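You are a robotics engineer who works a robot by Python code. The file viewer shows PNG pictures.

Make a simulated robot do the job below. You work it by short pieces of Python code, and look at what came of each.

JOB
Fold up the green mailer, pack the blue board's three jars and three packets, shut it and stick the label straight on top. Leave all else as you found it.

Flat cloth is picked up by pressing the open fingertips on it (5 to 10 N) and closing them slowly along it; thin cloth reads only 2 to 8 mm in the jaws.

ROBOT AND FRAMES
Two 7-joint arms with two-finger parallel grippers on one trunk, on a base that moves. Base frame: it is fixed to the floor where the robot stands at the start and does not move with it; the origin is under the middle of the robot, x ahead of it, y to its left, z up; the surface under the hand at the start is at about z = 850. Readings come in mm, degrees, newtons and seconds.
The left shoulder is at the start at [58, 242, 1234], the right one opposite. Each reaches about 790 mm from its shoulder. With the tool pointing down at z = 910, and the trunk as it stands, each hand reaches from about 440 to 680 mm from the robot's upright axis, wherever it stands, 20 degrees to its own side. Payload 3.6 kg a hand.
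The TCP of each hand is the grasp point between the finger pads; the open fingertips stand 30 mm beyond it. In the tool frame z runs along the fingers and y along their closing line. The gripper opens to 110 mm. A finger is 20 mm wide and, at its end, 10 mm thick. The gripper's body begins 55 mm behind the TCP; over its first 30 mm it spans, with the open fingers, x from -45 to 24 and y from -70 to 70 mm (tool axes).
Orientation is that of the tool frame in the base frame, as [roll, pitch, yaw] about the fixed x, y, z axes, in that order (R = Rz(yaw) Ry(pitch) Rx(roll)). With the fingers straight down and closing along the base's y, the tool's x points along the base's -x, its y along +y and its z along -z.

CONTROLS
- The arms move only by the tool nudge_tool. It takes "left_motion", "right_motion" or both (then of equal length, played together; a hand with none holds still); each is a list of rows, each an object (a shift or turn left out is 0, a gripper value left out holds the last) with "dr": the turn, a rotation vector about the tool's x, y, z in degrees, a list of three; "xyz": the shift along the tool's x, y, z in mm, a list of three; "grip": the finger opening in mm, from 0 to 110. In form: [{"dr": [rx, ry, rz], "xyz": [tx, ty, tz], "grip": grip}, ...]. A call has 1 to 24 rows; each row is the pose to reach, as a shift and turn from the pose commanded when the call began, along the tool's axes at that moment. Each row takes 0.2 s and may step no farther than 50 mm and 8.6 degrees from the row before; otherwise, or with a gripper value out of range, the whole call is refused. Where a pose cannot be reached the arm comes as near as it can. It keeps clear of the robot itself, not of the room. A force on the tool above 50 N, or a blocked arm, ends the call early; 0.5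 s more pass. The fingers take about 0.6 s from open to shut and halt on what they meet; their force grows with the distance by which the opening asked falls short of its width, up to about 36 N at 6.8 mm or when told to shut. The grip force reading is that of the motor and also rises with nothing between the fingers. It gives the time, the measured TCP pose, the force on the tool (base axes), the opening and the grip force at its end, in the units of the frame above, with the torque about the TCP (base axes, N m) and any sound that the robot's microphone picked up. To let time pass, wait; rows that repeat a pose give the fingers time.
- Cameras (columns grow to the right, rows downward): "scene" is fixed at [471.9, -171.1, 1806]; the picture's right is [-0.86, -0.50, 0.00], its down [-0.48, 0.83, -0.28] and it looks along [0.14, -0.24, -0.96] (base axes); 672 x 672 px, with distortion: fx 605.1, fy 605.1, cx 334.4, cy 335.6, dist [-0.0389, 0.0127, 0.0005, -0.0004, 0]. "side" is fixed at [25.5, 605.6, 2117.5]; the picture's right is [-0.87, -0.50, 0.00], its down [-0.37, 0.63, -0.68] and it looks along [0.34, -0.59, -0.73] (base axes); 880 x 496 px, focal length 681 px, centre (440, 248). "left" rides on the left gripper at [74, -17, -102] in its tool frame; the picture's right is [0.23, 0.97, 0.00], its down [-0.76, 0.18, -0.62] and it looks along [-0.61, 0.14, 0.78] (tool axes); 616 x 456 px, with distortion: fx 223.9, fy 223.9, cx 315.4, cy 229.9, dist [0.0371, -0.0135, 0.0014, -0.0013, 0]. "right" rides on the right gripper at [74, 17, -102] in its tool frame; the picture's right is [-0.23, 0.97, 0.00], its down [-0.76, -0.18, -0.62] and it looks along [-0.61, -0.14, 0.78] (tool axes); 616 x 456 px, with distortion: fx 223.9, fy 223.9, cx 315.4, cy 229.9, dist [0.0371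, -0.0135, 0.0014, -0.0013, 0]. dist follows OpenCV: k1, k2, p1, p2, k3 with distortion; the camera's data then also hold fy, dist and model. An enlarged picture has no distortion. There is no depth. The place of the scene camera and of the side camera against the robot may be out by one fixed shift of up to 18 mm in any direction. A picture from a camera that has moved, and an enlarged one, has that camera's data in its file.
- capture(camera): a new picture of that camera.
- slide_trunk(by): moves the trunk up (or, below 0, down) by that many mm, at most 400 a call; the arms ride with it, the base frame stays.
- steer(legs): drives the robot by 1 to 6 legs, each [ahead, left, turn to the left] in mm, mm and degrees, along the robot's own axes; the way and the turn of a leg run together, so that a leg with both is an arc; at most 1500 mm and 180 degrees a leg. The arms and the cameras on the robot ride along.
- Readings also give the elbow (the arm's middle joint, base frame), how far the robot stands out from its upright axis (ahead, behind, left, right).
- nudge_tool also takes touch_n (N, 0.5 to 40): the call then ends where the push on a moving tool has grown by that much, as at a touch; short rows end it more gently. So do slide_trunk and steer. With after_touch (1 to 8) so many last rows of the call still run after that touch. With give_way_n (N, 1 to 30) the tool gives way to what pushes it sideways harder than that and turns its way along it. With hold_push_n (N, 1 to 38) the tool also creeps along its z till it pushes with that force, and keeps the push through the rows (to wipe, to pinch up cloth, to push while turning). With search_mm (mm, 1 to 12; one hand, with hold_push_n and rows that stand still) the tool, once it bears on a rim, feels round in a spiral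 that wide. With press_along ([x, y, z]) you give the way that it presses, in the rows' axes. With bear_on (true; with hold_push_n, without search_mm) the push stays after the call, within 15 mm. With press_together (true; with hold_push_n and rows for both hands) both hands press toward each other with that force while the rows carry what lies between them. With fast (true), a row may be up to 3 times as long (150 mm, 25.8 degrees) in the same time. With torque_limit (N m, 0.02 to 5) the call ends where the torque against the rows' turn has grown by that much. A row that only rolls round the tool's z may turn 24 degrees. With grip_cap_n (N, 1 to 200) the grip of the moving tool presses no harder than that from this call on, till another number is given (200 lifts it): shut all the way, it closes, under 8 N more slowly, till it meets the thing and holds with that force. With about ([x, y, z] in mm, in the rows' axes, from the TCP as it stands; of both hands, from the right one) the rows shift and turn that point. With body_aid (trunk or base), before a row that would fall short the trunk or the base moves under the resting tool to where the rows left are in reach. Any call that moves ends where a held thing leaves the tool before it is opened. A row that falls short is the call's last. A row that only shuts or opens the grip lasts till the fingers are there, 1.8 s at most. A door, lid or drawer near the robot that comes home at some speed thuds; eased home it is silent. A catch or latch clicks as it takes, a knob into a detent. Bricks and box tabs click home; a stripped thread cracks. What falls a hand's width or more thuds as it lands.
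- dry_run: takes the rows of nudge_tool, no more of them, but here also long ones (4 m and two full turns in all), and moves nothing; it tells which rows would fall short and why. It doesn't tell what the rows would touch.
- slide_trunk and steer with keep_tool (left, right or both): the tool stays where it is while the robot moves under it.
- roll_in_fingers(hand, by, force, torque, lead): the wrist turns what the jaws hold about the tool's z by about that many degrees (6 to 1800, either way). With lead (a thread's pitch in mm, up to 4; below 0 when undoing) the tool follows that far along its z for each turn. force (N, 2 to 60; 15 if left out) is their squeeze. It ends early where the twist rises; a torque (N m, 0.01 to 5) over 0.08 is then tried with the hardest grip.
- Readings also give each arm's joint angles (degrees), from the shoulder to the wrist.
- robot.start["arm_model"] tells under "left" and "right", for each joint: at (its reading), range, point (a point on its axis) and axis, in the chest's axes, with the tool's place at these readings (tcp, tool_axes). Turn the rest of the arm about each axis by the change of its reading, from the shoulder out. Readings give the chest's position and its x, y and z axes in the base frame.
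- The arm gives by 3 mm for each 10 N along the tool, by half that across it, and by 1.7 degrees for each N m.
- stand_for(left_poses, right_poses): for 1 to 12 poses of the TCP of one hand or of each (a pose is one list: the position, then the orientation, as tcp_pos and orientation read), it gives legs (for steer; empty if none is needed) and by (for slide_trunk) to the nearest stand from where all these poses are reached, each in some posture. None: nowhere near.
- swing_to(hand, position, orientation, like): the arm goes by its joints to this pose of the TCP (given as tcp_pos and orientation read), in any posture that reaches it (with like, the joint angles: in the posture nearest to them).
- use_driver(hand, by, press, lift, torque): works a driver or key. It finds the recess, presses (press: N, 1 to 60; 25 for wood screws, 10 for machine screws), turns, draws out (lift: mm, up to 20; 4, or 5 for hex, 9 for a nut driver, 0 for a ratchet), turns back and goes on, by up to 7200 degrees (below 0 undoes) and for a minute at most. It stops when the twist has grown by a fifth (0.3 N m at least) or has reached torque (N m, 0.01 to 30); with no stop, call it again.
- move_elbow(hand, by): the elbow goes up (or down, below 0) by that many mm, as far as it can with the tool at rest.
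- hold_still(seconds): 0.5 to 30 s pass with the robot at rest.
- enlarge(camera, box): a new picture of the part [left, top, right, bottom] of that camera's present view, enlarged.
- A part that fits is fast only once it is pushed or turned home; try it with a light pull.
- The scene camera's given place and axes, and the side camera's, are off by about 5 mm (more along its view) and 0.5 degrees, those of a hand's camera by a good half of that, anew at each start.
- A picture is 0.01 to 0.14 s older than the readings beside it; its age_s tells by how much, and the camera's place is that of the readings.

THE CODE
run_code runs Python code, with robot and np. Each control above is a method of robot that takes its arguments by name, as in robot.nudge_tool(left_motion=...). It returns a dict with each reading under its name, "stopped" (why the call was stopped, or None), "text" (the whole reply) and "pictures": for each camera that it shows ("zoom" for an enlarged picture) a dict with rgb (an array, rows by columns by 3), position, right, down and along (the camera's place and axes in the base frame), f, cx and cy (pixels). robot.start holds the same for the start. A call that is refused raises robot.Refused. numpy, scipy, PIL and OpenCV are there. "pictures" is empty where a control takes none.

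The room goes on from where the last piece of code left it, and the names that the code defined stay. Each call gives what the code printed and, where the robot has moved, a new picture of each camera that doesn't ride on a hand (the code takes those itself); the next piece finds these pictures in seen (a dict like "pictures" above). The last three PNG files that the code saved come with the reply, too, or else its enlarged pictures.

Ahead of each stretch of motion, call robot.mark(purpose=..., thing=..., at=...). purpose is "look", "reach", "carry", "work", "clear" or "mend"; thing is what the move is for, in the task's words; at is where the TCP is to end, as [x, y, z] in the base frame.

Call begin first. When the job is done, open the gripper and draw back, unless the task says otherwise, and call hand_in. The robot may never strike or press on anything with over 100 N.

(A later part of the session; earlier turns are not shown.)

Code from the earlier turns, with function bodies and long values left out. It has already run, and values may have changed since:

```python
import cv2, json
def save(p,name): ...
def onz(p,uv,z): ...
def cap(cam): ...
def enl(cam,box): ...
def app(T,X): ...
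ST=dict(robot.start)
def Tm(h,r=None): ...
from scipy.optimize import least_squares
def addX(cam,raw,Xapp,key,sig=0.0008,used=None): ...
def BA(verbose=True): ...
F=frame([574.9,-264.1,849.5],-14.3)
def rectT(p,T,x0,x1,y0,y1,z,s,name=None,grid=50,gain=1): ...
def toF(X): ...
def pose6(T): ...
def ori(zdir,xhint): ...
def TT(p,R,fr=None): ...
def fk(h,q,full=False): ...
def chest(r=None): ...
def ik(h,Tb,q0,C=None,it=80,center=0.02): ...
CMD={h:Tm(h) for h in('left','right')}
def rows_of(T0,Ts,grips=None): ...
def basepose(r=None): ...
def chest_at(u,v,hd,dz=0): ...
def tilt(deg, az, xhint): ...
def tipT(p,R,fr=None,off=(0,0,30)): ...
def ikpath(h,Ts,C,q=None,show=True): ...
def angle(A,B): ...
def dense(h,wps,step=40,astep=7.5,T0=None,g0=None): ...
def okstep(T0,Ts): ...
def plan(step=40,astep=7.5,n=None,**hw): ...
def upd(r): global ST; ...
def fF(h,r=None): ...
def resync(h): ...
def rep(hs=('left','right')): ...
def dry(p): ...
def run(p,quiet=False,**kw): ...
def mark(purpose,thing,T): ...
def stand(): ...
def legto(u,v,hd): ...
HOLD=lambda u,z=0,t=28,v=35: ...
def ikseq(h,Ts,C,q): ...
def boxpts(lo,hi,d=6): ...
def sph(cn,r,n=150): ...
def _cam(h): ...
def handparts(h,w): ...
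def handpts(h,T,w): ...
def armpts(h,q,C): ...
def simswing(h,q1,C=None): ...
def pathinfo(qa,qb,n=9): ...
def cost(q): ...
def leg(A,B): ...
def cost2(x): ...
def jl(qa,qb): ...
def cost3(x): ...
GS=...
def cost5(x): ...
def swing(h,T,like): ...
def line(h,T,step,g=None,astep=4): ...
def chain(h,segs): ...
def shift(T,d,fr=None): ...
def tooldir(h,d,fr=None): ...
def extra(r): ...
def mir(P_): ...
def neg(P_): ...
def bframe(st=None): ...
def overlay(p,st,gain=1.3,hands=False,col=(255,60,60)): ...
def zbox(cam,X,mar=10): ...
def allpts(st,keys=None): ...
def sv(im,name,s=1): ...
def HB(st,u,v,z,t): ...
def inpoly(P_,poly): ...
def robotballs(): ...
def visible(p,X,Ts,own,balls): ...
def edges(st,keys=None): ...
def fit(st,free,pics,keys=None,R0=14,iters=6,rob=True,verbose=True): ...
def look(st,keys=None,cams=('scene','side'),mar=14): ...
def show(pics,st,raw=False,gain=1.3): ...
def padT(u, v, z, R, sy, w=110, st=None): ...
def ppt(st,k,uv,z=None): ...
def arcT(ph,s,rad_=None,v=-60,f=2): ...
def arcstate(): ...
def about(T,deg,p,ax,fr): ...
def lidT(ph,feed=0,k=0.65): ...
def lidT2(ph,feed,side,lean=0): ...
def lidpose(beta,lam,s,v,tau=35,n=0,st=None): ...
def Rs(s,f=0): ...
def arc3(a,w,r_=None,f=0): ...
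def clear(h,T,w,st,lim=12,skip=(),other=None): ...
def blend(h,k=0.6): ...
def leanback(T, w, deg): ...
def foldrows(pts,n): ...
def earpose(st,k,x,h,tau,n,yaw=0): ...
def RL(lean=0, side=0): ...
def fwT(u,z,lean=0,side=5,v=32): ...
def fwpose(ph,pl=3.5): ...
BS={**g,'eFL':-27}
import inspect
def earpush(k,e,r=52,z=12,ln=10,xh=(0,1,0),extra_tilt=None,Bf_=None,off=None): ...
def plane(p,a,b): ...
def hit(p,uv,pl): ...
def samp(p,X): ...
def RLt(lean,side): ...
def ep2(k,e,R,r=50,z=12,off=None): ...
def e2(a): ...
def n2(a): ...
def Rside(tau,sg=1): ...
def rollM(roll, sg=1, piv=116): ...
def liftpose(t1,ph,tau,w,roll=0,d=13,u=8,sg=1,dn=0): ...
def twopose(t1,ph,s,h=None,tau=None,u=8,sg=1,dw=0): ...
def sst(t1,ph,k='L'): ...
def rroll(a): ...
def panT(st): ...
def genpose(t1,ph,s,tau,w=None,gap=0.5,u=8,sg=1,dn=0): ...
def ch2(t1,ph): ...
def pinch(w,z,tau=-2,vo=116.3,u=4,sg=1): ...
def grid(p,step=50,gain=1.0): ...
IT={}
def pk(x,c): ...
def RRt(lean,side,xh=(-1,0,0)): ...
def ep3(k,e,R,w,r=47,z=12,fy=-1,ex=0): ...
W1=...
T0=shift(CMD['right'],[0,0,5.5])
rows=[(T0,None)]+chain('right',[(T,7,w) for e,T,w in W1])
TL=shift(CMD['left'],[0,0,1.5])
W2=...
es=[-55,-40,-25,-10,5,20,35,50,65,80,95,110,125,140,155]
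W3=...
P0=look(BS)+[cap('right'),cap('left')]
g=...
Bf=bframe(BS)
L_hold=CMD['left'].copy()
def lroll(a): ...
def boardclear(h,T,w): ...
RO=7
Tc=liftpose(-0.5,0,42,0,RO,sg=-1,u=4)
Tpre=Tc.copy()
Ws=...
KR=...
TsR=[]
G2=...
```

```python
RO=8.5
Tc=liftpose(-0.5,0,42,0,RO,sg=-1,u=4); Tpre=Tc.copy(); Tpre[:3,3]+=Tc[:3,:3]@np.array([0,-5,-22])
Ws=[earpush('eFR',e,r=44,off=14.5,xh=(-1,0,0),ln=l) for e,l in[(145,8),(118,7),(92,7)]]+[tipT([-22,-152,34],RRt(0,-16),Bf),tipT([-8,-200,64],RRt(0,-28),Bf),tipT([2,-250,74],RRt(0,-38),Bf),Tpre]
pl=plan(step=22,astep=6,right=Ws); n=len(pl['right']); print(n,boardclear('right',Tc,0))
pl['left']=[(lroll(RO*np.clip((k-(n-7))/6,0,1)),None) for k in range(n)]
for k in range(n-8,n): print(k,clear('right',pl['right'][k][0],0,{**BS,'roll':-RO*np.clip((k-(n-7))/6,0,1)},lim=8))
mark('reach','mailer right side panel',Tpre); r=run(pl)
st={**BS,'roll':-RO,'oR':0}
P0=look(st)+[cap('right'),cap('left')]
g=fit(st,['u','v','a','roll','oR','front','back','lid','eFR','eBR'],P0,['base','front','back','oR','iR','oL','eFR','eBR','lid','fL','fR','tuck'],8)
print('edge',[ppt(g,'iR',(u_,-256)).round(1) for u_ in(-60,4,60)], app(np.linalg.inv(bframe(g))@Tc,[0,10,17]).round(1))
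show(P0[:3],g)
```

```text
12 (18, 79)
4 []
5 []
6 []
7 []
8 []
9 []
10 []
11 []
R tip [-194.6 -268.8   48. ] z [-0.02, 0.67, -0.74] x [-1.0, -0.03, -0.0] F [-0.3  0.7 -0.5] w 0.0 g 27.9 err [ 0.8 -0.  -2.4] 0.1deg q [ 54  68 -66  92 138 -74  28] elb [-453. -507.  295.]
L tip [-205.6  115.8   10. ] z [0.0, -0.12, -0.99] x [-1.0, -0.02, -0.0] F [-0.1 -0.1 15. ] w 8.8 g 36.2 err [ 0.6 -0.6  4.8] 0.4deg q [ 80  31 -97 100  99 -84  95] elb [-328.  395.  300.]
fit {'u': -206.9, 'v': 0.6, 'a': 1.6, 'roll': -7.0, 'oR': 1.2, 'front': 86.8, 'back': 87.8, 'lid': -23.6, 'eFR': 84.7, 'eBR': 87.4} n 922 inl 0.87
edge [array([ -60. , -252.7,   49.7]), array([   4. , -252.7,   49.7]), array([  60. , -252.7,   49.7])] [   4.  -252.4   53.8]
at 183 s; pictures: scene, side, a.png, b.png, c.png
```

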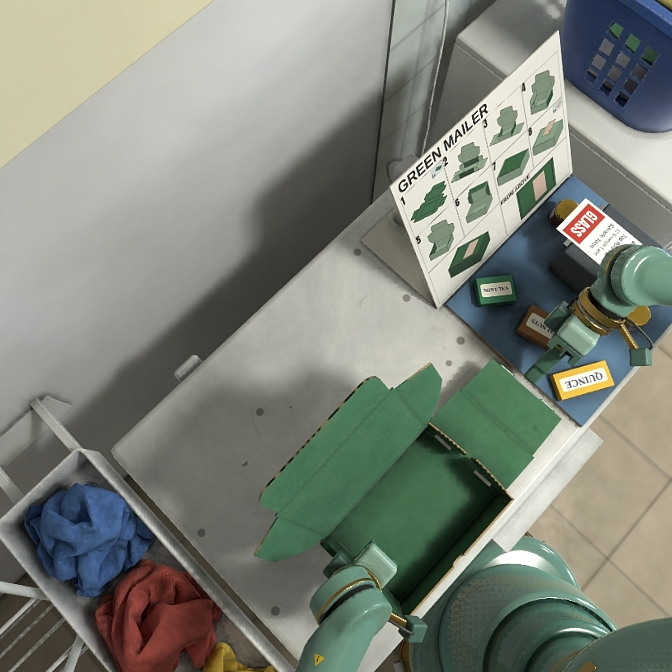

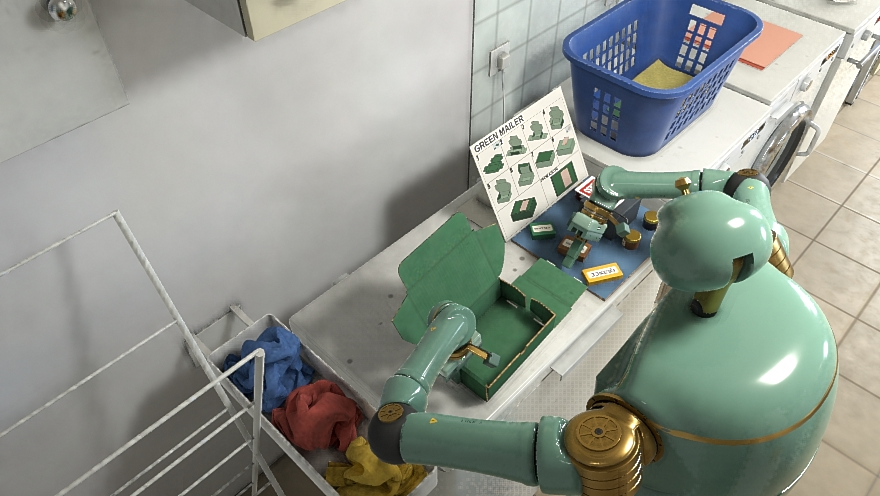

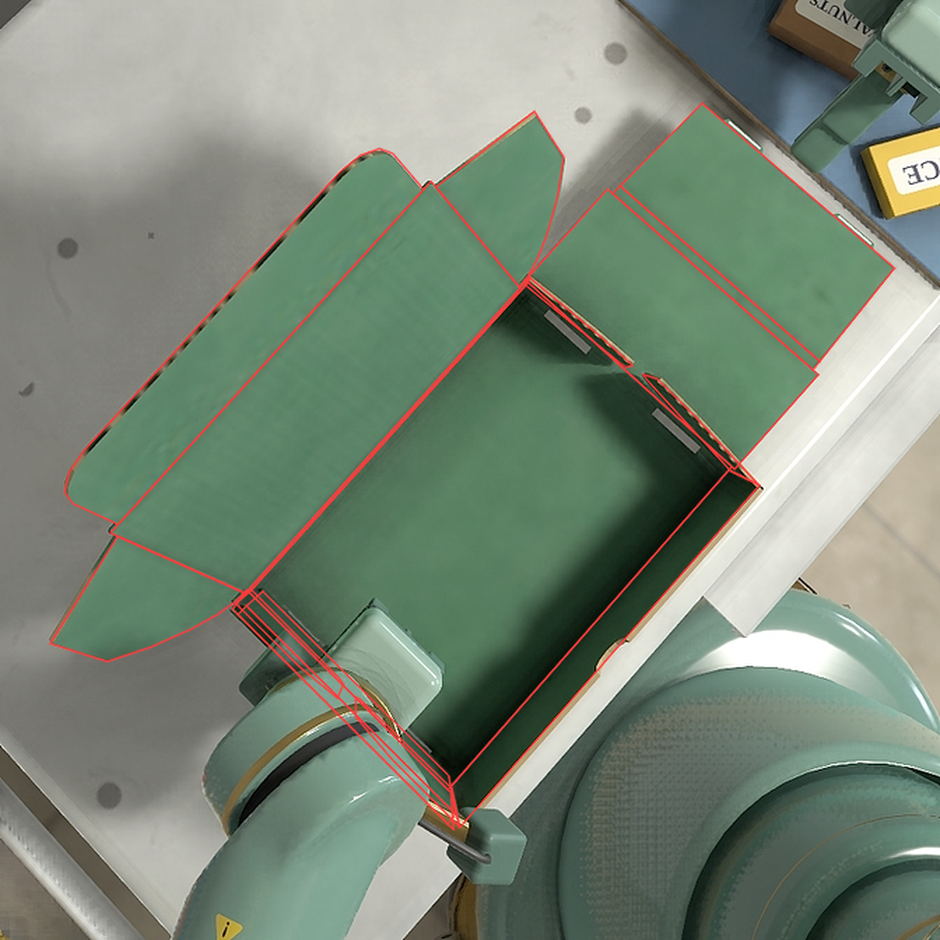

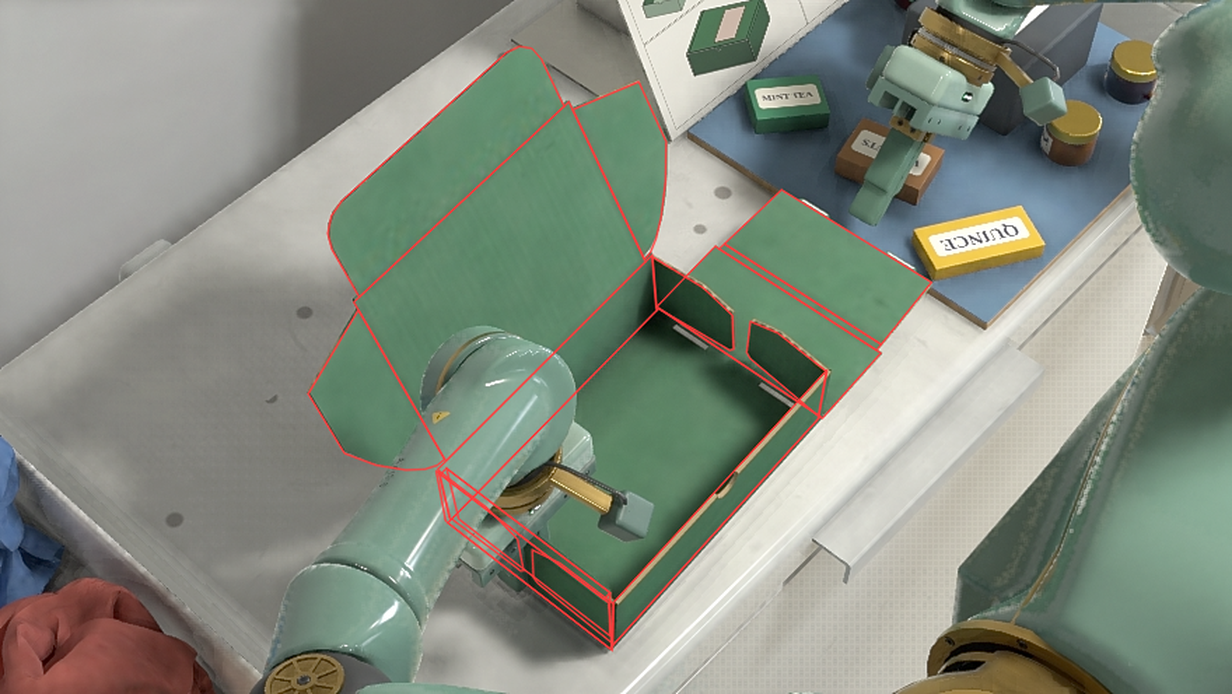

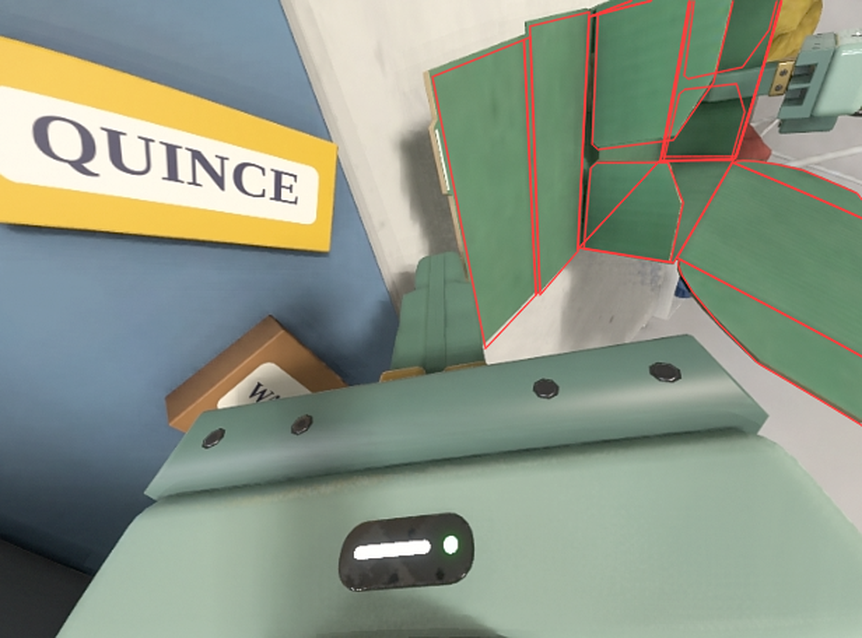

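```python
BS.update(u=-207.2,v=0.5,a=1.65,front=86.8,back=87.8,lid=-23.6,eBR=87.4,eFR=85); Bf=bframe(BS); blend('right',0.7)
Tc=liftpose(0,0,42,0,7.3,sg=-1,u=4,d=14); Tin=Tc.copy(); Tin[:3,3]+=Tc[:3,:3]@np.array([0,-2,0])
KR=np.array([(7.3,0,0,42,0),(7.3,4,1,45,0),(7.3,9,2,48,0),(4,21,4,51,0),(0,36,7,53,0),(0,50,10,54,10),(0,62,12,53,25),(0,74,15,52,40)],float)
rowsR=line('right',Tin,10); rowsL=[(lroll(RO),None)]*len(rowsR)
for i in [0,0.5,1,1.5,2,2.33,2.67,3,3.33,3.67,4,4.5,5,5.5,6,6.5,7]:
    ro,t1,ph,ta,w=[np.interp(i,range(len(KR)),KR[:,j]) for j in range(5)]
    rowsR.append((liftpose(t1,ph,ta,w,ro,d=14,sg=-1,u=4),w)); rowsL.append((lroll(ro*RO/7.3),None))
print(len(rowsR),okstep(CMD['right'],[a for a,b in rowsR]))
G2=[(84,20,45,50,50),(90,32,45,46,55),(90,48,46,42,56),(90,64,47,36,None),(90,78,48,29,None),(90,94,50,20,None),(90,104,51,10,None),(90,114,52.5,3,None),(90,125,54,0,None),(90,136,56,-1,None),(90,146,58,-2,None),(90,153,60,-2,None),(90,159,61,-2,None)]
wayR=[genpose(t1,ph,s,ta,w,gap=1.5,u=4,sg=-1)[:2] for t1,ph,s,ta,w in G2]
mark('work','mailer right side wall',wayR[5][0]); r=run({'right':rowsR,'left':rowsL})
if not r.get('stopped'): r=run(plan(step=8,astep=3.2,right=wayR[:6]))
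st={**BS,'oR':91,'sR':88,'iR':5,'eFR':90,'eBR':90}
P0=look(st)+[cap('right'),cap('left')]
g=fit(st,['u','v','a','oR','sR','iR','front','back','lid'],P0,['base','front','back','oR','iR','oL','lid','fL','fR','tuck'],8)
show(P0[:3],g,raw=True)
```

```text
20 True
R tip [-197.8 -153.5  102.9] z [-0.02, 0.79, -0.61] x [-1.0, -0.03, -0.0] F [-0.5 -0.6  0.6] w 40.2 g 0.1 err [0.8 0.4 1. ] 0.2deg q [ 55  62 -64 103 136 -65  38] elb [-426. -488.  281.]
L tip [-204.6  114.    10.2] z [0.0, 0.01, -1.0] x [-1.0, -0.02, -0.0] F [ 0.   3.1 16. ] w 8.8 g 36.1 err [ 1.5 -1.2  5.2] 0.5deg q [  83   25 -101   98  102  -91  102] elb [-315.  367.  306.]
R tip [-202.   -86.4   59.6] z [-0.01, 0.34, -0.94] x [-1.0, -0.03, 0.0] F [-0.  -1.5  1.6] w 62.8 g 0.5 err [-1.2  1.3  2.4] 0.2deg q [ 75  43 -85 108 104 -80  86] elb [-334. -414.  294.]
fit {'u': -207.7, 'v': -0.2, 'a': 1.5, 'oR': 89.9, 'sR': 92.6, 'iR': 3.0, 'front': 87.1, 'back': 87.6, 'lid': -23.6} n 683 inl 0.92
at 191 s; pictures: scene, side, a.png, b.png, c.png
```

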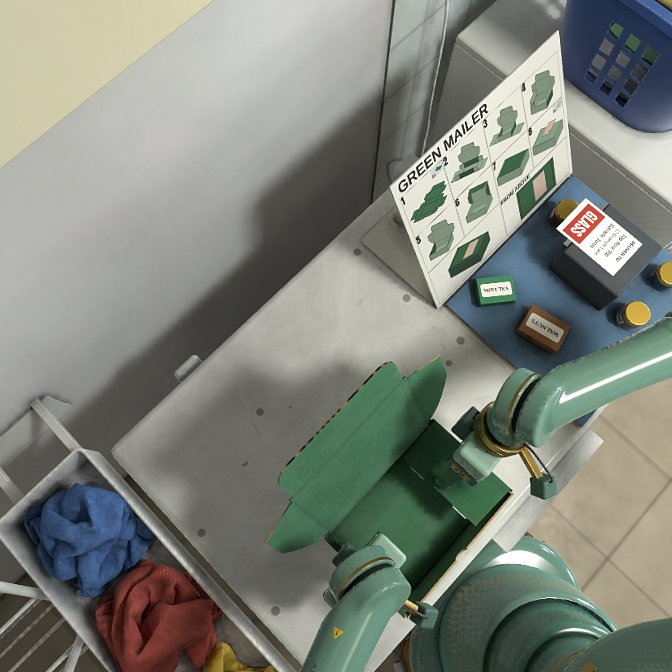

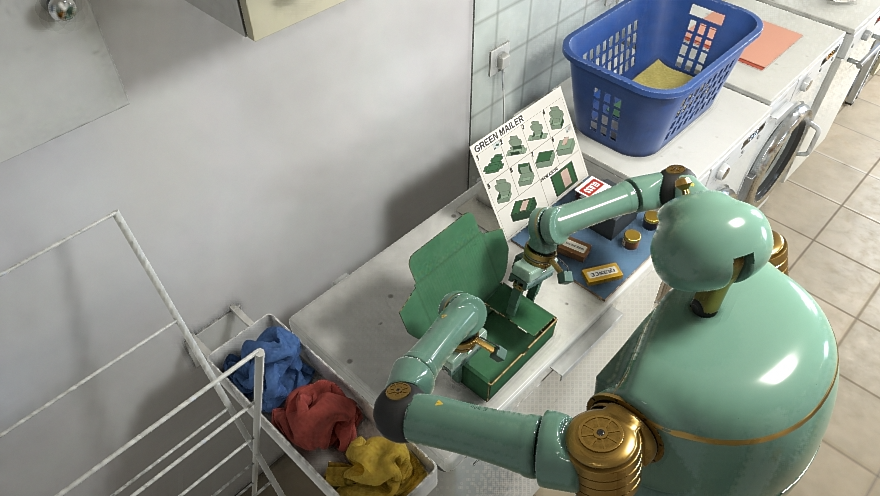

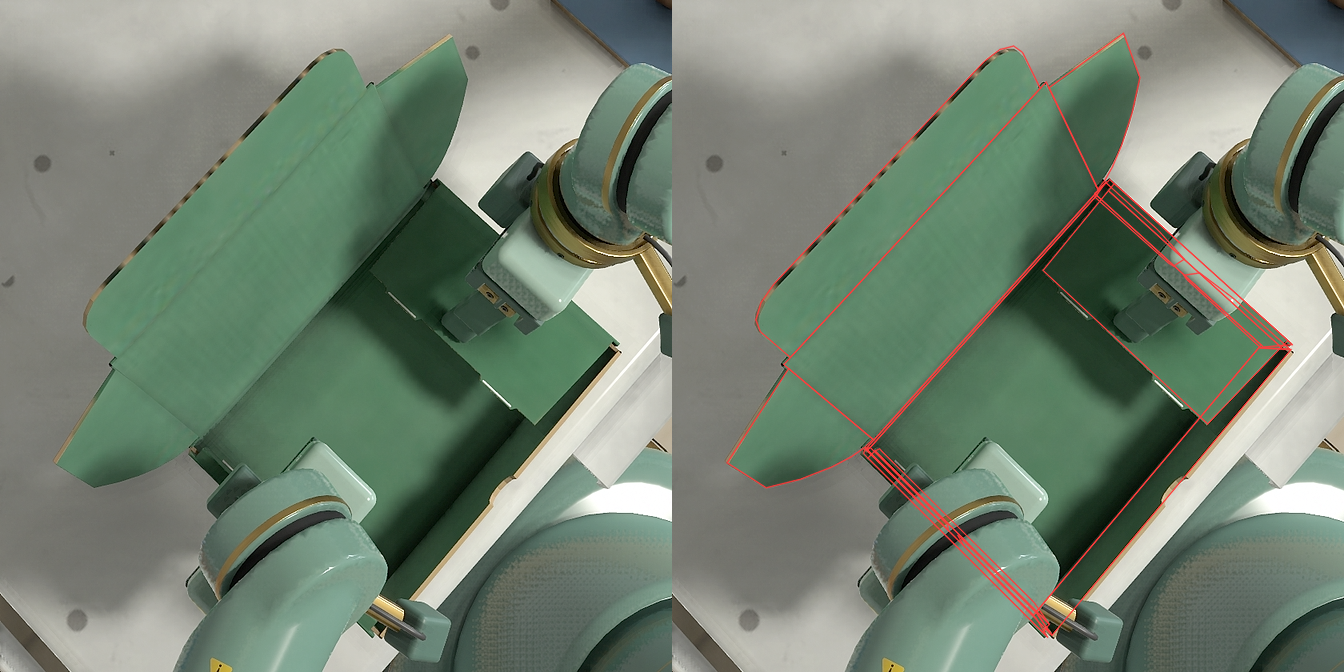

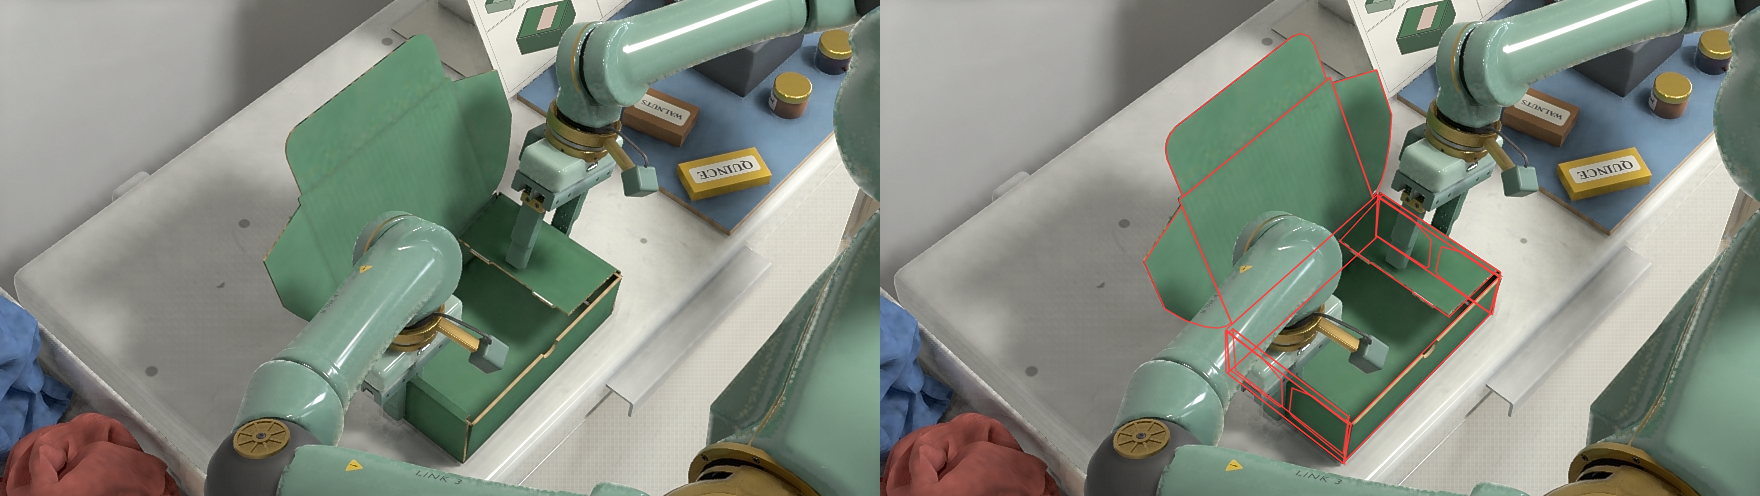

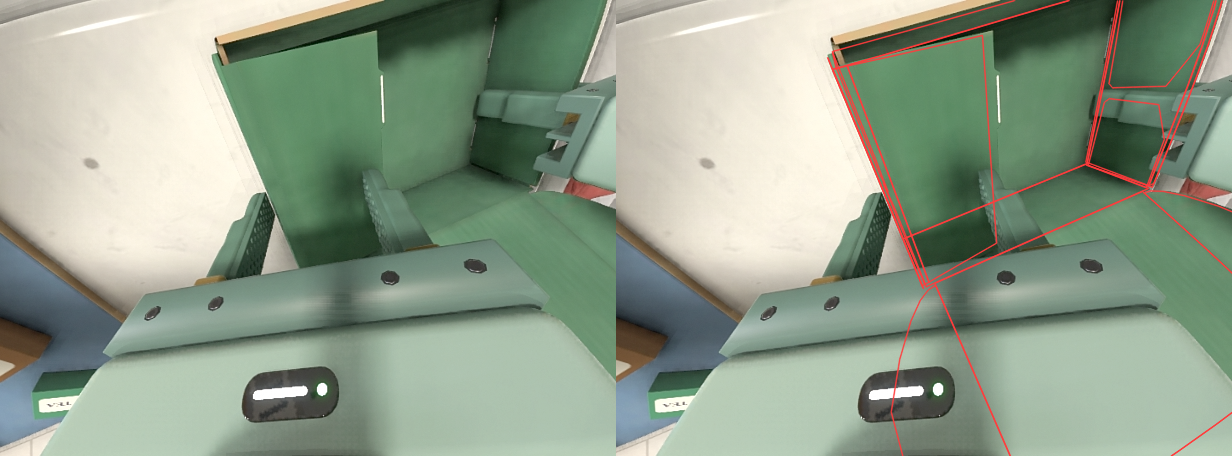

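```python
blend('right',0.4)
rows=chain('right',[(T,5,w) for T,w in wayR[6:]]); print(len(rows))
mark('work','mailer right inner wall',rows[-1][0]); r=run({'right':rows}); 
w=ST['right_width']; print('tips',app(np.linalg.inv(Bf)@Tm('right'),[0,w/2,30]).round(1),app(np.linalg.inv(Bf)@Tm('right'),[0,-w/2,30]).round(1))
save(cap('right'),'a.png'); save(cap('left'),'b.png')
```

```text
14
  >> stopped in row 14 (right hand): the held thing left the tool; the commanded pose is now the measured one
R tip [-197.2 -100.3   19.8] z [0.01, -0.02, -1.0] x [-1.0, -0.03, -0.01] F [0.9 0.4 0.7] w 32.3 g 1.8 err [0. 0. 0.] 0.0deg q [ 81  31 -97 102 102 -96 102] elb [-296. -358.  305.]
tips [  7.1 -84.9  19.4] [   7.  -117.2   20.2]
at 194 s; pictures: scene, side, a.png, b.png
```

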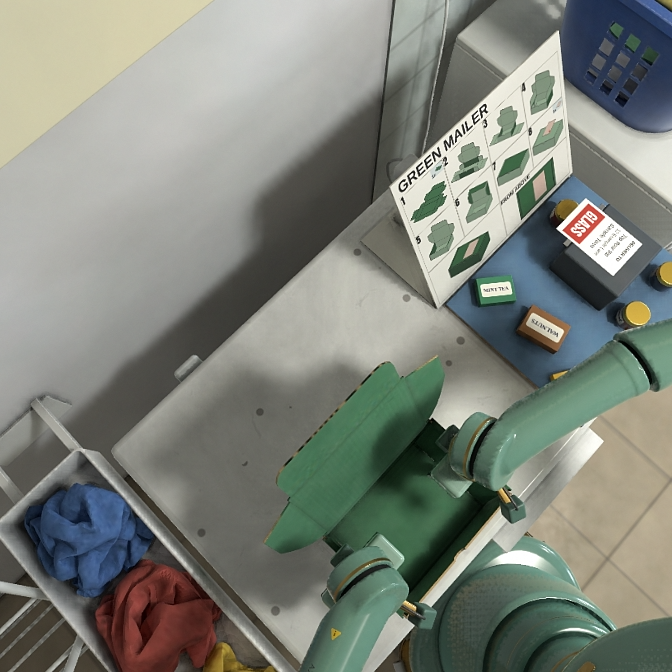

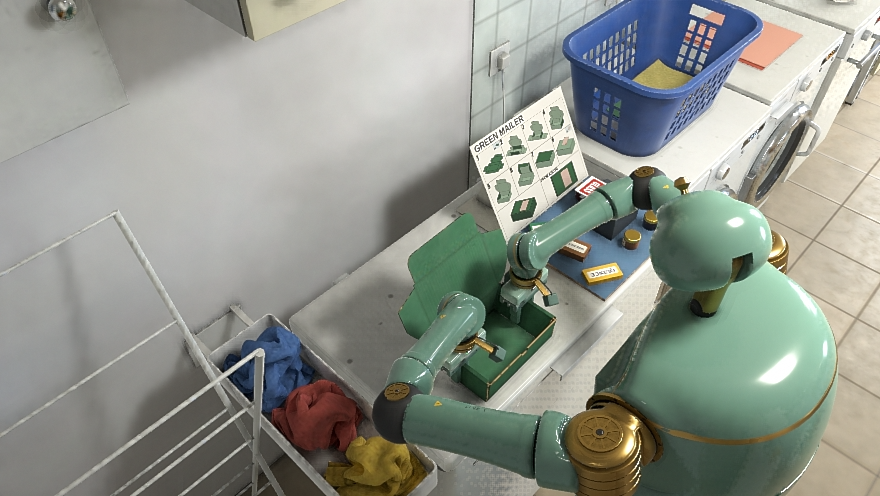

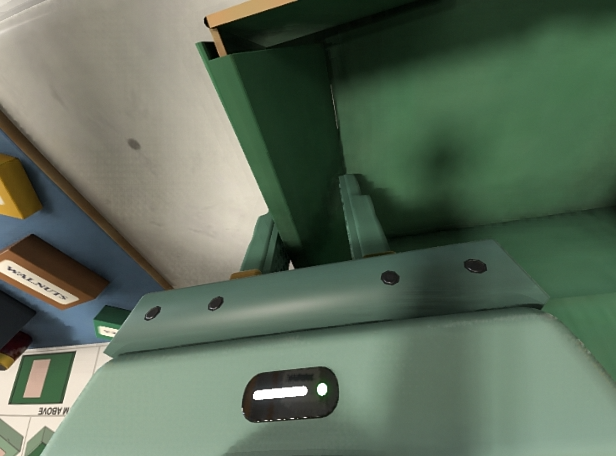

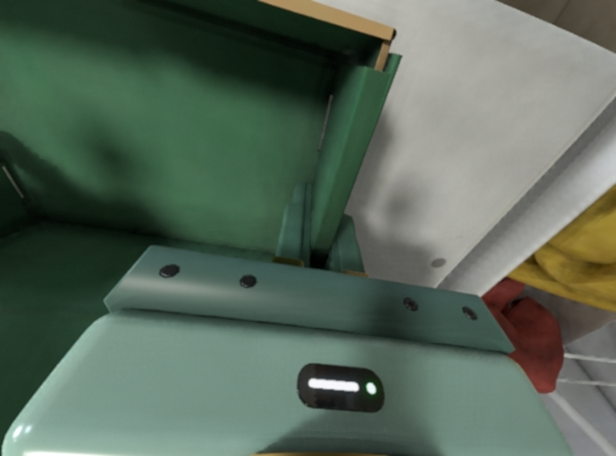

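```python
rows=[(pinch(w,z,-2,vo,u=5,sg=-1),w) for w,z,vo in[(33,16,117.4),(33,13,117.4),(30,12.5,117.3),(26,12.8,117.3),(22,13,117),(18,13,116),(14,13,115.5),(10,13,115.3),(6,13,115.3),(2,13,114),(2,13,114),(2,13,114)]]
mark('work','mailer right inner wall',rows[-1][0]); r=run({'right':rows}); rep(['left'])
save(cap('right'),'a.png')
save(zbox('side',app(Bf,np.array([[-85,-125,0],[-85,-40,75],[85,-125,75],[-85,-125,75],[85,-40,0]])),6),'b.png')
```

```text
>> left_mean force: [-0.62, -1.93, 1.05] ; right_mean force: [0.93, 2.56, 3.03]
R tip [-199.1 -110.5   12.8] z [0.0, -0.01, -1.0] x [-1.0, -0.03, -0.0] F [-0.   2.9  2.7] w 8.6 g 36.3 err [-0.2  1.2 -0.1] 1.2deg q [ 80  33 -96 102 101 -94 101] elb [-306. -368.  302.]
L tip [-203.7  114.4    9.2] z [0.0, 0.01, -1.0] x [-1.0, -0.03, -0.0] F [-0.7 -2.4  0.9] w 8.8 g 36.0 err [ 2.4 -0.6  4.2] 0.8deg q [  82   26 -101   98  102  -90  101] elb [-314.  370.  310.]
at 197 s; pictures: scene, side, a.png, b.png
```

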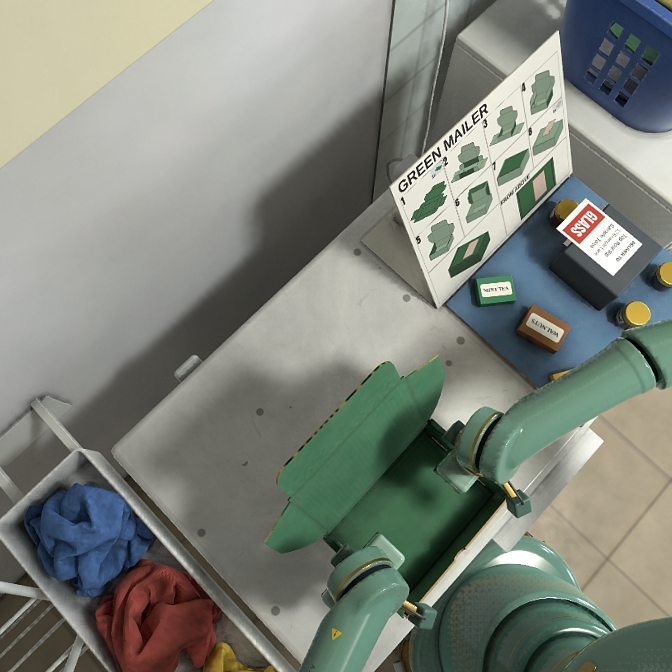

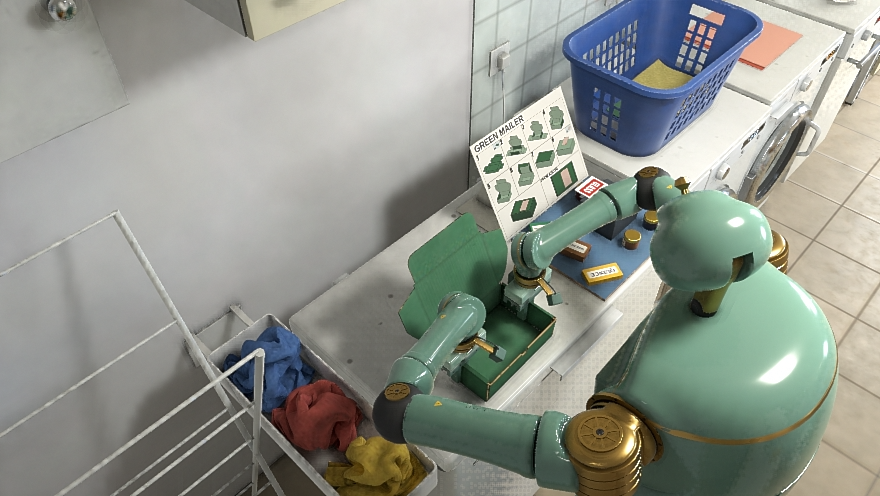

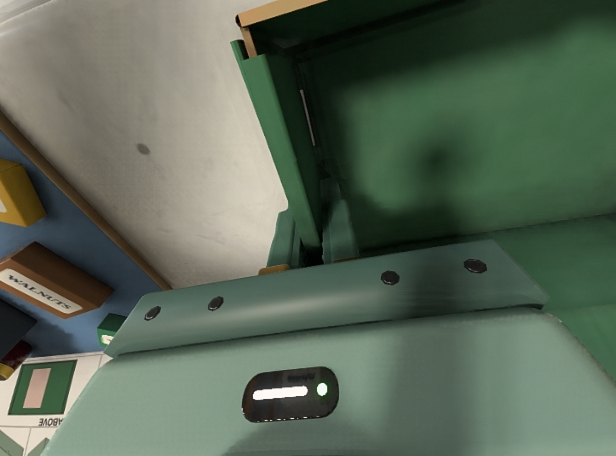

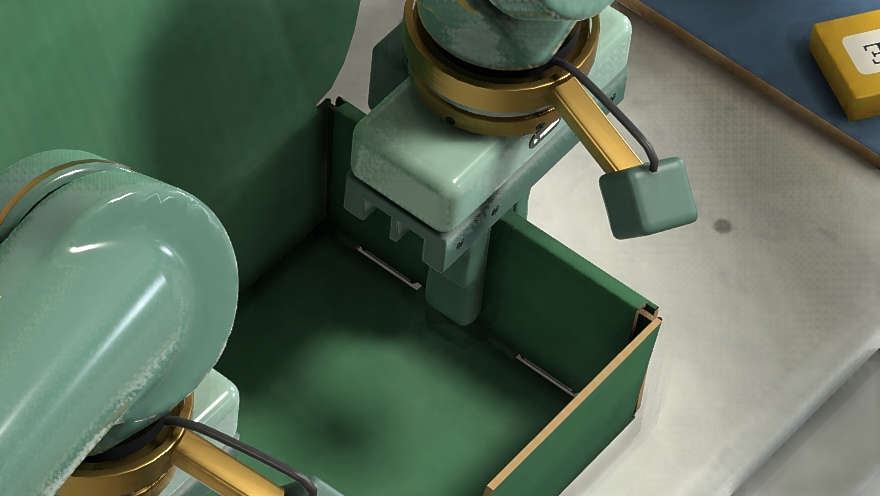

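```python
resync('left')
T=pinch(2,2.5,-1,113.4,u=5,sg=-1)
mark('work','mailer right inner wall',T); r=run({'right':line('right',T,1.6)+[(T,None)]*2},grip_cap_n=11); rep(['left'])
save(enl('right',[200,0,360,140]),'a.png')
save(zbox('side',app(Bf,np.array([[-85,-125,0],[-85,-70,75],[85,-125,75],[-85,-125,75],[85,-70,0]])),3),'b.png')
```

```text
>> left_mean force: [-0.1, -2.79, 0.83] ; right_mean force: [-1.03, 1.26, 15.08] ; heard: click, click
R tip [-198.3 -109.7    7.9] z [0.0, -0.01, -1.0] x [-1.0, -0.03, -0.0] F [-0.8  0.1 15.5] w 9.5 g 11.0 err [0.5 1.9 5.4] 0.3deg q [ 79  33 -96 101 100 -94 100] elb [-308. -367.  297.]
L tip [-205.3  114.6   10. ] z [0.0, 0.01, -1.0] x [-1.0, -0.03, -0.0] F [-0.3 -3.5 -0.7] w 8.8 g 35.5 err [-1.7 -0.2  1.1] 0.2deg q [  82   26 -101   98  102  -90  101] elb [-312.  368.  306.]
at 199 s; pictures: scene, side, a.png, b.png
```

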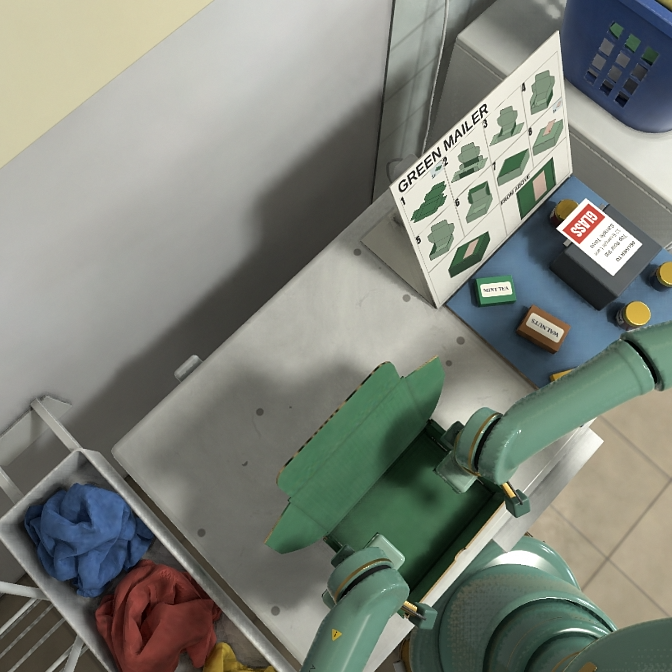

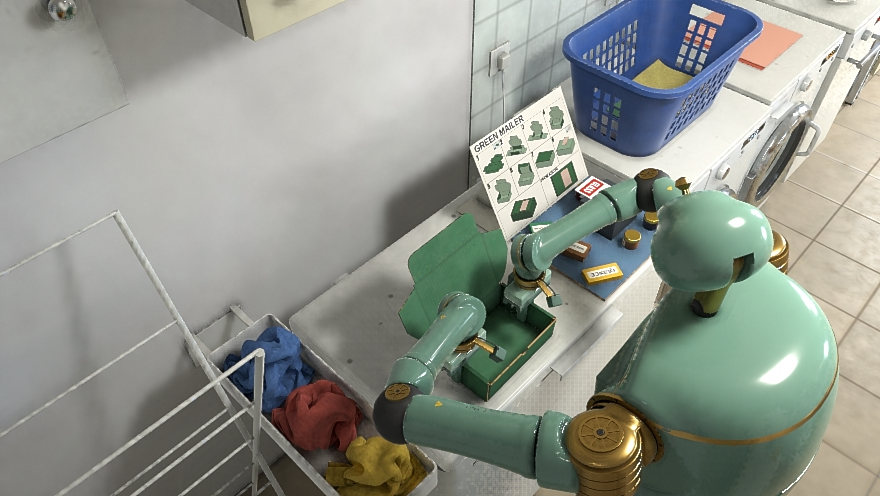

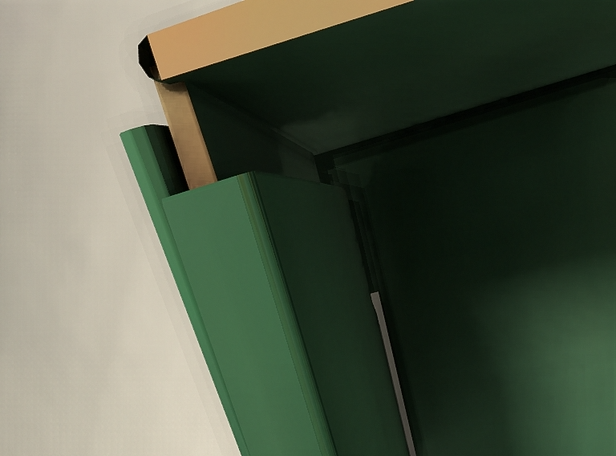

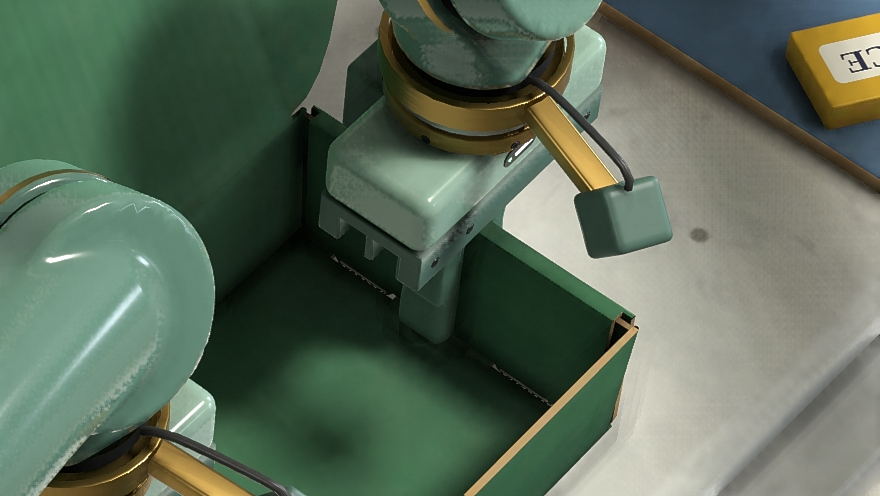

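```python
BS.update(oR=90,sR=90,iR=90,eFR=90,eBR=90)
_,pp,_=fk('right',ST['right_joint angles'],True); print('links',[round(float(np.linalg.norm(pp[i]-pp[j]))) for i,j in[(1,3),(3,5)]],'wrist->tcp',np.linalg.norm(fk('right',ST['right_joint angles'])[:3,3]-pp[5]).round(),'shoulder',toF(app(chest(),pp[1])).round())
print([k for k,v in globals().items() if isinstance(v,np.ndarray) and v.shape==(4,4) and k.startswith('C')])
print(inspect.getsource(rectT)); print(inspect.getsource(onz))
J3=zbox('scene',app(F,np.array([[-20,-490,10],[-20,-560,50],[-85,-490,10],[-85,-560,86]])),3); save(J3,'a.png')
J12=zbox('side',app(F,np.array([[-215,-440,10],[-215,-590,50],[-280,-440,10],[-280,-590,50]])),3); save(J12,'b.png')
CA=enl('scene',[490,130,580,230]); save(CA,'c.png')
```

```text
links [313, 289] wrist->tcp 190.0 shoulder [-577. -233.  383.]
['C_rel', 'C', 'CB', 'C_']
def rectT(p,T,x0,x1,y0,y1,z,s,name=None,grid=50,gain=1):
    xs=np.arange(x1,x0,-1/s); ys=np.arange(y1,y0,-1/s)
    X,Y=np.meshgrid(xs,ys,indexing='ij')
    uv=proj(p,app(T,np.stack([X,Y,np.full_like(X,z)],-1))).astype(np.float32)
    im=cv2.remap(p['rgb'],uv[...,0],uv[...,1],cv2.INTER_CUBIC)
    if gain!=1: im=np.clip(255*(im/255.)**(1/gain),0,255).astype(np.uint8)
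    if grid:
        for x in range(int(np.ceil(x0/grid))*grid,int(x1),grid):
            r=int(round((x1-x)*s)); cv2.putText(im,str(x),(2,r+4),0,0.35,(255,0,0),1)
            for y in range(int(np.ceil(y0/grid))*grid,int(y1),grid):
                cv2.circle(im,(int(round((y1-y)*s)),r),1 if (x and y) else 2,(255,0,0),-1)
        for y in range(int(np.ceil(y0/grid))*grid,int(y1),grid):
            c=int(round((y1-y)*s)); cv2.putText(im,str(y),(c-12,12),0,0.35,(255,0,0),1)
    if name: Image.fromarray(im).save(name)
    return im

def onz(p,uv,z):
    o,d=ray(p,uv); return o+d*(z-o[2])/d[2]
at 199 s; pictures: a.png, b.png, c.png
```

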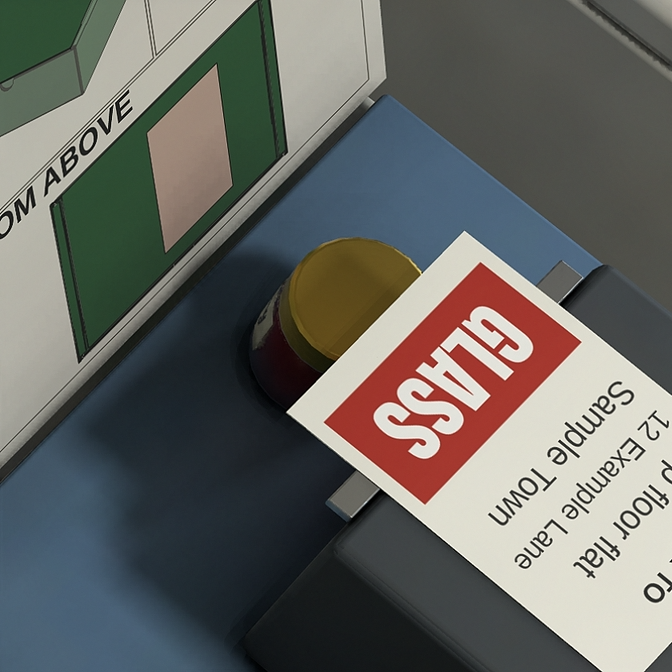

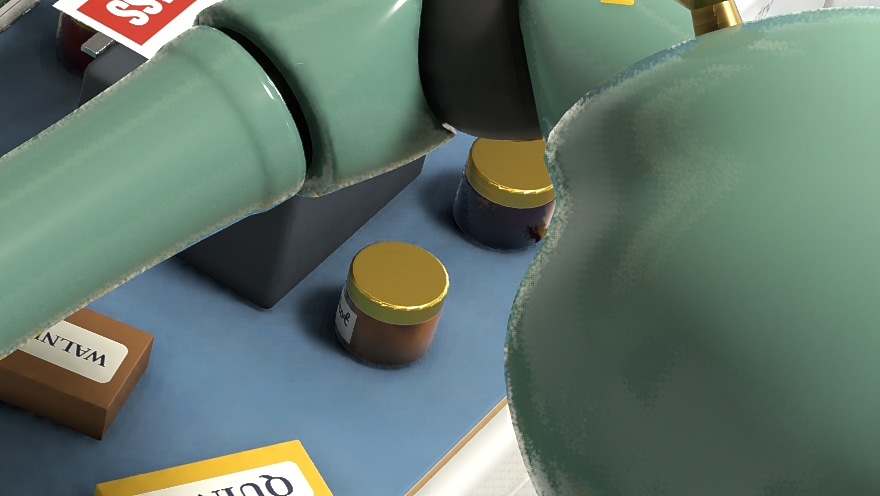

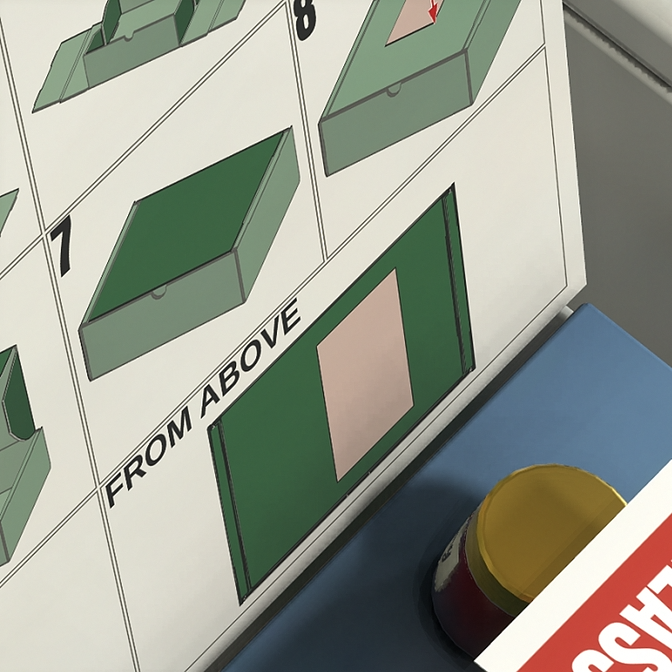

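```python
Hm=cv2.getPerspectiveTransform(np.float32([(208,428),(454,183),(475,370),(241,605)]),np.float32([(74.5,116.2),(74.5,-116.2),(-74.5,-116.2),(-74.5,116.2)]))
print('label on card',cv2.perspectiveTransform(np.float32([[(317,346),(395,268),(414,405),(338,482)]]),Hm)[0].round(1))
def circ(p,pts,z,r=None):
    X=np.array([toF(onz(p,q,849.5+z))[:2] for q in pts])
    f=lambda x:np.linalg.norm(X-x[:2],axis=1)-(r or x[2]); s=least_squares(f,np.r_[X.mean(0),20]); return s.x.round(1),s.fun.std().round(2)
for z in(47,49,51):
    print(z,'j1',circ(GS['jar'],[(330,388),(448,495),(355,592),(233,470),(270,408),(418,425),(425,558),(265,550)],z),circ(J12,[(393,241),(450,283),(405,312),(351,268),(432,253),(366,298)],z))
z=49
print('j2',circ(GS['jar'],[(622,56),(522,135),(555,78),(545,200),(630,252),(590,238)],z),circ(J12,[(470,155),(485,183),(520,195),(548,188)],z,20))
print('j3',circ(J3,[(350,237),(312,251),(290,285),(294,325),(315,352),(390,243),(418,266)],z))
Xl=[toF(onz(GS['lab'],q,849.5+85.3)) for q in[(249,87),(68,271),(412,552),(592,361)]]; print('label',np.round(Xl,1))
print('bar',[toF(onz(GS['lab'],q,849.5+84)).round(1) for q in[(107,361),(129,380),(347,117),(369,135)]],'top',[toF(onz(GS['all'],q,849.5+84)).round(1) for q in[(372,212),(515,331),(635,203),(492,90)]],'foot',[toF(onz(GS['all'],q,849.5+11)).round(1) for q in[(338,256),(468,364)]])
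```

```text
label on card [[ 56.4  17.1]
 [ 56.5 -57.2]
 [-54.9 -58.2]
 [-55.5  17. ]]
47 j1 (array([-249.2, -471.4,   20.2]), np.float64(0.34)) (array([-249.8, -471.5,   20.7]), np.float64(0.26))
49 j1 (array([-248.9, -470.2,   20.1]), np.float64(0.34)) (array([-250.6, -469.6,   20.6]), np.float64(0.26))
51 j1 (array([-248.6, -469. ,   20.1]), np.float64(0.34)) (array([-251.4, -467.6,   20.6]), np.float64(0.26))
j2 (array([-247.2, -564. ,   20.3]), np.float64(0.23)) (array([-247.9, -562.1,   20. ]), np.float64(0.63))
j3 (array([ -57.7, -533.3,   21. ]), np.float64(0.24))
label [[ -66.  -545.7   85.3]
 [ -65.8 -469.5   85.3]
 [-179.2 -470.    85.3]
 [-179.7 -545.8   85.3]]
bar [array([ -89.4, -457.3,   84. ]), array([ -96.9, -457.2,   84. ]), array([ -90.2, -558. ,   84. ]), array([ -97.7, -557.9,   84. ])] top [array([ -96.8, -446.6,   84. ]), array([-205.9, -446.5,   84. ]), array([-207., -564.,   84.]), array([ -97.9, -563.5,   84. ])] foot [array([ -99.1, -449.9,   11. ]), array([-205.8, -450.8,   11. ])]
at 199 s; pictures: none, as the robot has not moved
```

```python
g=fit(BS,['u','v','a','front','back','lid'],look(BS)+[cap('right'),cap('left')],['base','front','back','oR','oL','lid','fL','fR','tuck'],5); BS.update(g); Bf=bframe(BS)
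def Rv(yawx,lean=0,az=180): return tilt(lean,az,[np.cos(np.radians(yawx)),np.sin(np.radians(yawx)),0])
ZB=11.3
PK={'qui':dict(name='QUINCE packet',p=IT['qui'][:2],yx=-120.6,w=41.4,z=14.5,to=(-32,52),yto=-90),
    'wal':dict(name='WALNUTS packet',p=IT['wal'][:2],yx=-76.6,w=68,z=15,to=(-19,-23.5),yto=-90),
    'tea':dict(name='MINT TEA packet',p=IT['tea'][:2],yx=-39.3,w=60,z=14.5,to=(-22,-75.5),yto=-90),
    'j1':dict(name='jar',p=(-249.5,-470.8),yx=180,w=45,z=22,to=(42,60),yto=180),
    'j2':dict(name='jar',p=(-247.5,-564),yx=180,w=45,z=22,to=(42,-1),yto=180)}
for k,d in PK.items():
    Tg=tipT([*d['p'],d['z']],Rv(d['yx'])); Tp=tipT([*d['to'],d['z']-ZB+3],Rv(d['yto']),Bf)
    print(k,clear('right',Tg,d['w']+16,BS,lim=8,other=(shift(CMD['left'],[0,150,100]),0)),clear('right',Tp,d['w']+5,BS,lim=8,other=(shift(CMD['left'],[0,150,100]),0)))
    ikpath('right',[Tg,Tp],chest())
```

```text
fit {'u': -206.4, 'v': 2.1, 'a': 1.4, 'front': 86.9, 'back': 87.5, 'lid': -23.5} n 490 inl 0.88
qui [] ['f+/base 4', 'f+/front 4', 'f-/base 4']
   right e=0.0 [ 73  73 -92 116  97 -85  14] elbow [-458. -519.  335.] d=366
   right e=0.0 [ 76   7 -95  89 101 -99  26] elbow [-284. -229.  273.] d=470
wal [] ['f+/base 4', 'f+/front 4', 'f-/base 4']
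   right e=0.0 [ 73  61 -86  92 104 -89 -43] elbow [-404. -486.  317.] d=459
   right e=0.0 [ 76  20 -95  98 100 -98  21] elbow [-289. -299.  279.] d=440
tea ['f-/card 19'] ['f+/base 4', 'f+/front 5', 'f-/base 4']
   right e=0.2 [ 75  43 -79  60 107 -94 -94] elbow [-337. -415.  297.] d=549
   right e=0.0 [ 76  29 -94 104  99 -97  18] elbow [-304. -347.  281.] d=416
j1 [] ['body/lid 5']
   right e=0.0 [ 74  84 -92 101 105 -79  43] elbow [-506. -538.  358.] d=428
   right e=0.0 [ 79   1 -94  69 105 -96 100] elbow [-280. -197.  291.] d=528
j2 [] ['body/lid 5']
   right e=0.1 [ 73  84 -91  83 113 -78  23] elbow [-511. -539.  359.] d=488
   right e=0.0 [ 80  12 -95  80 104 -95  99] elbow [-277. -257.  294.] d=498
at 199 s; pictures: 483_zoom.png, 484_zoom.png
```

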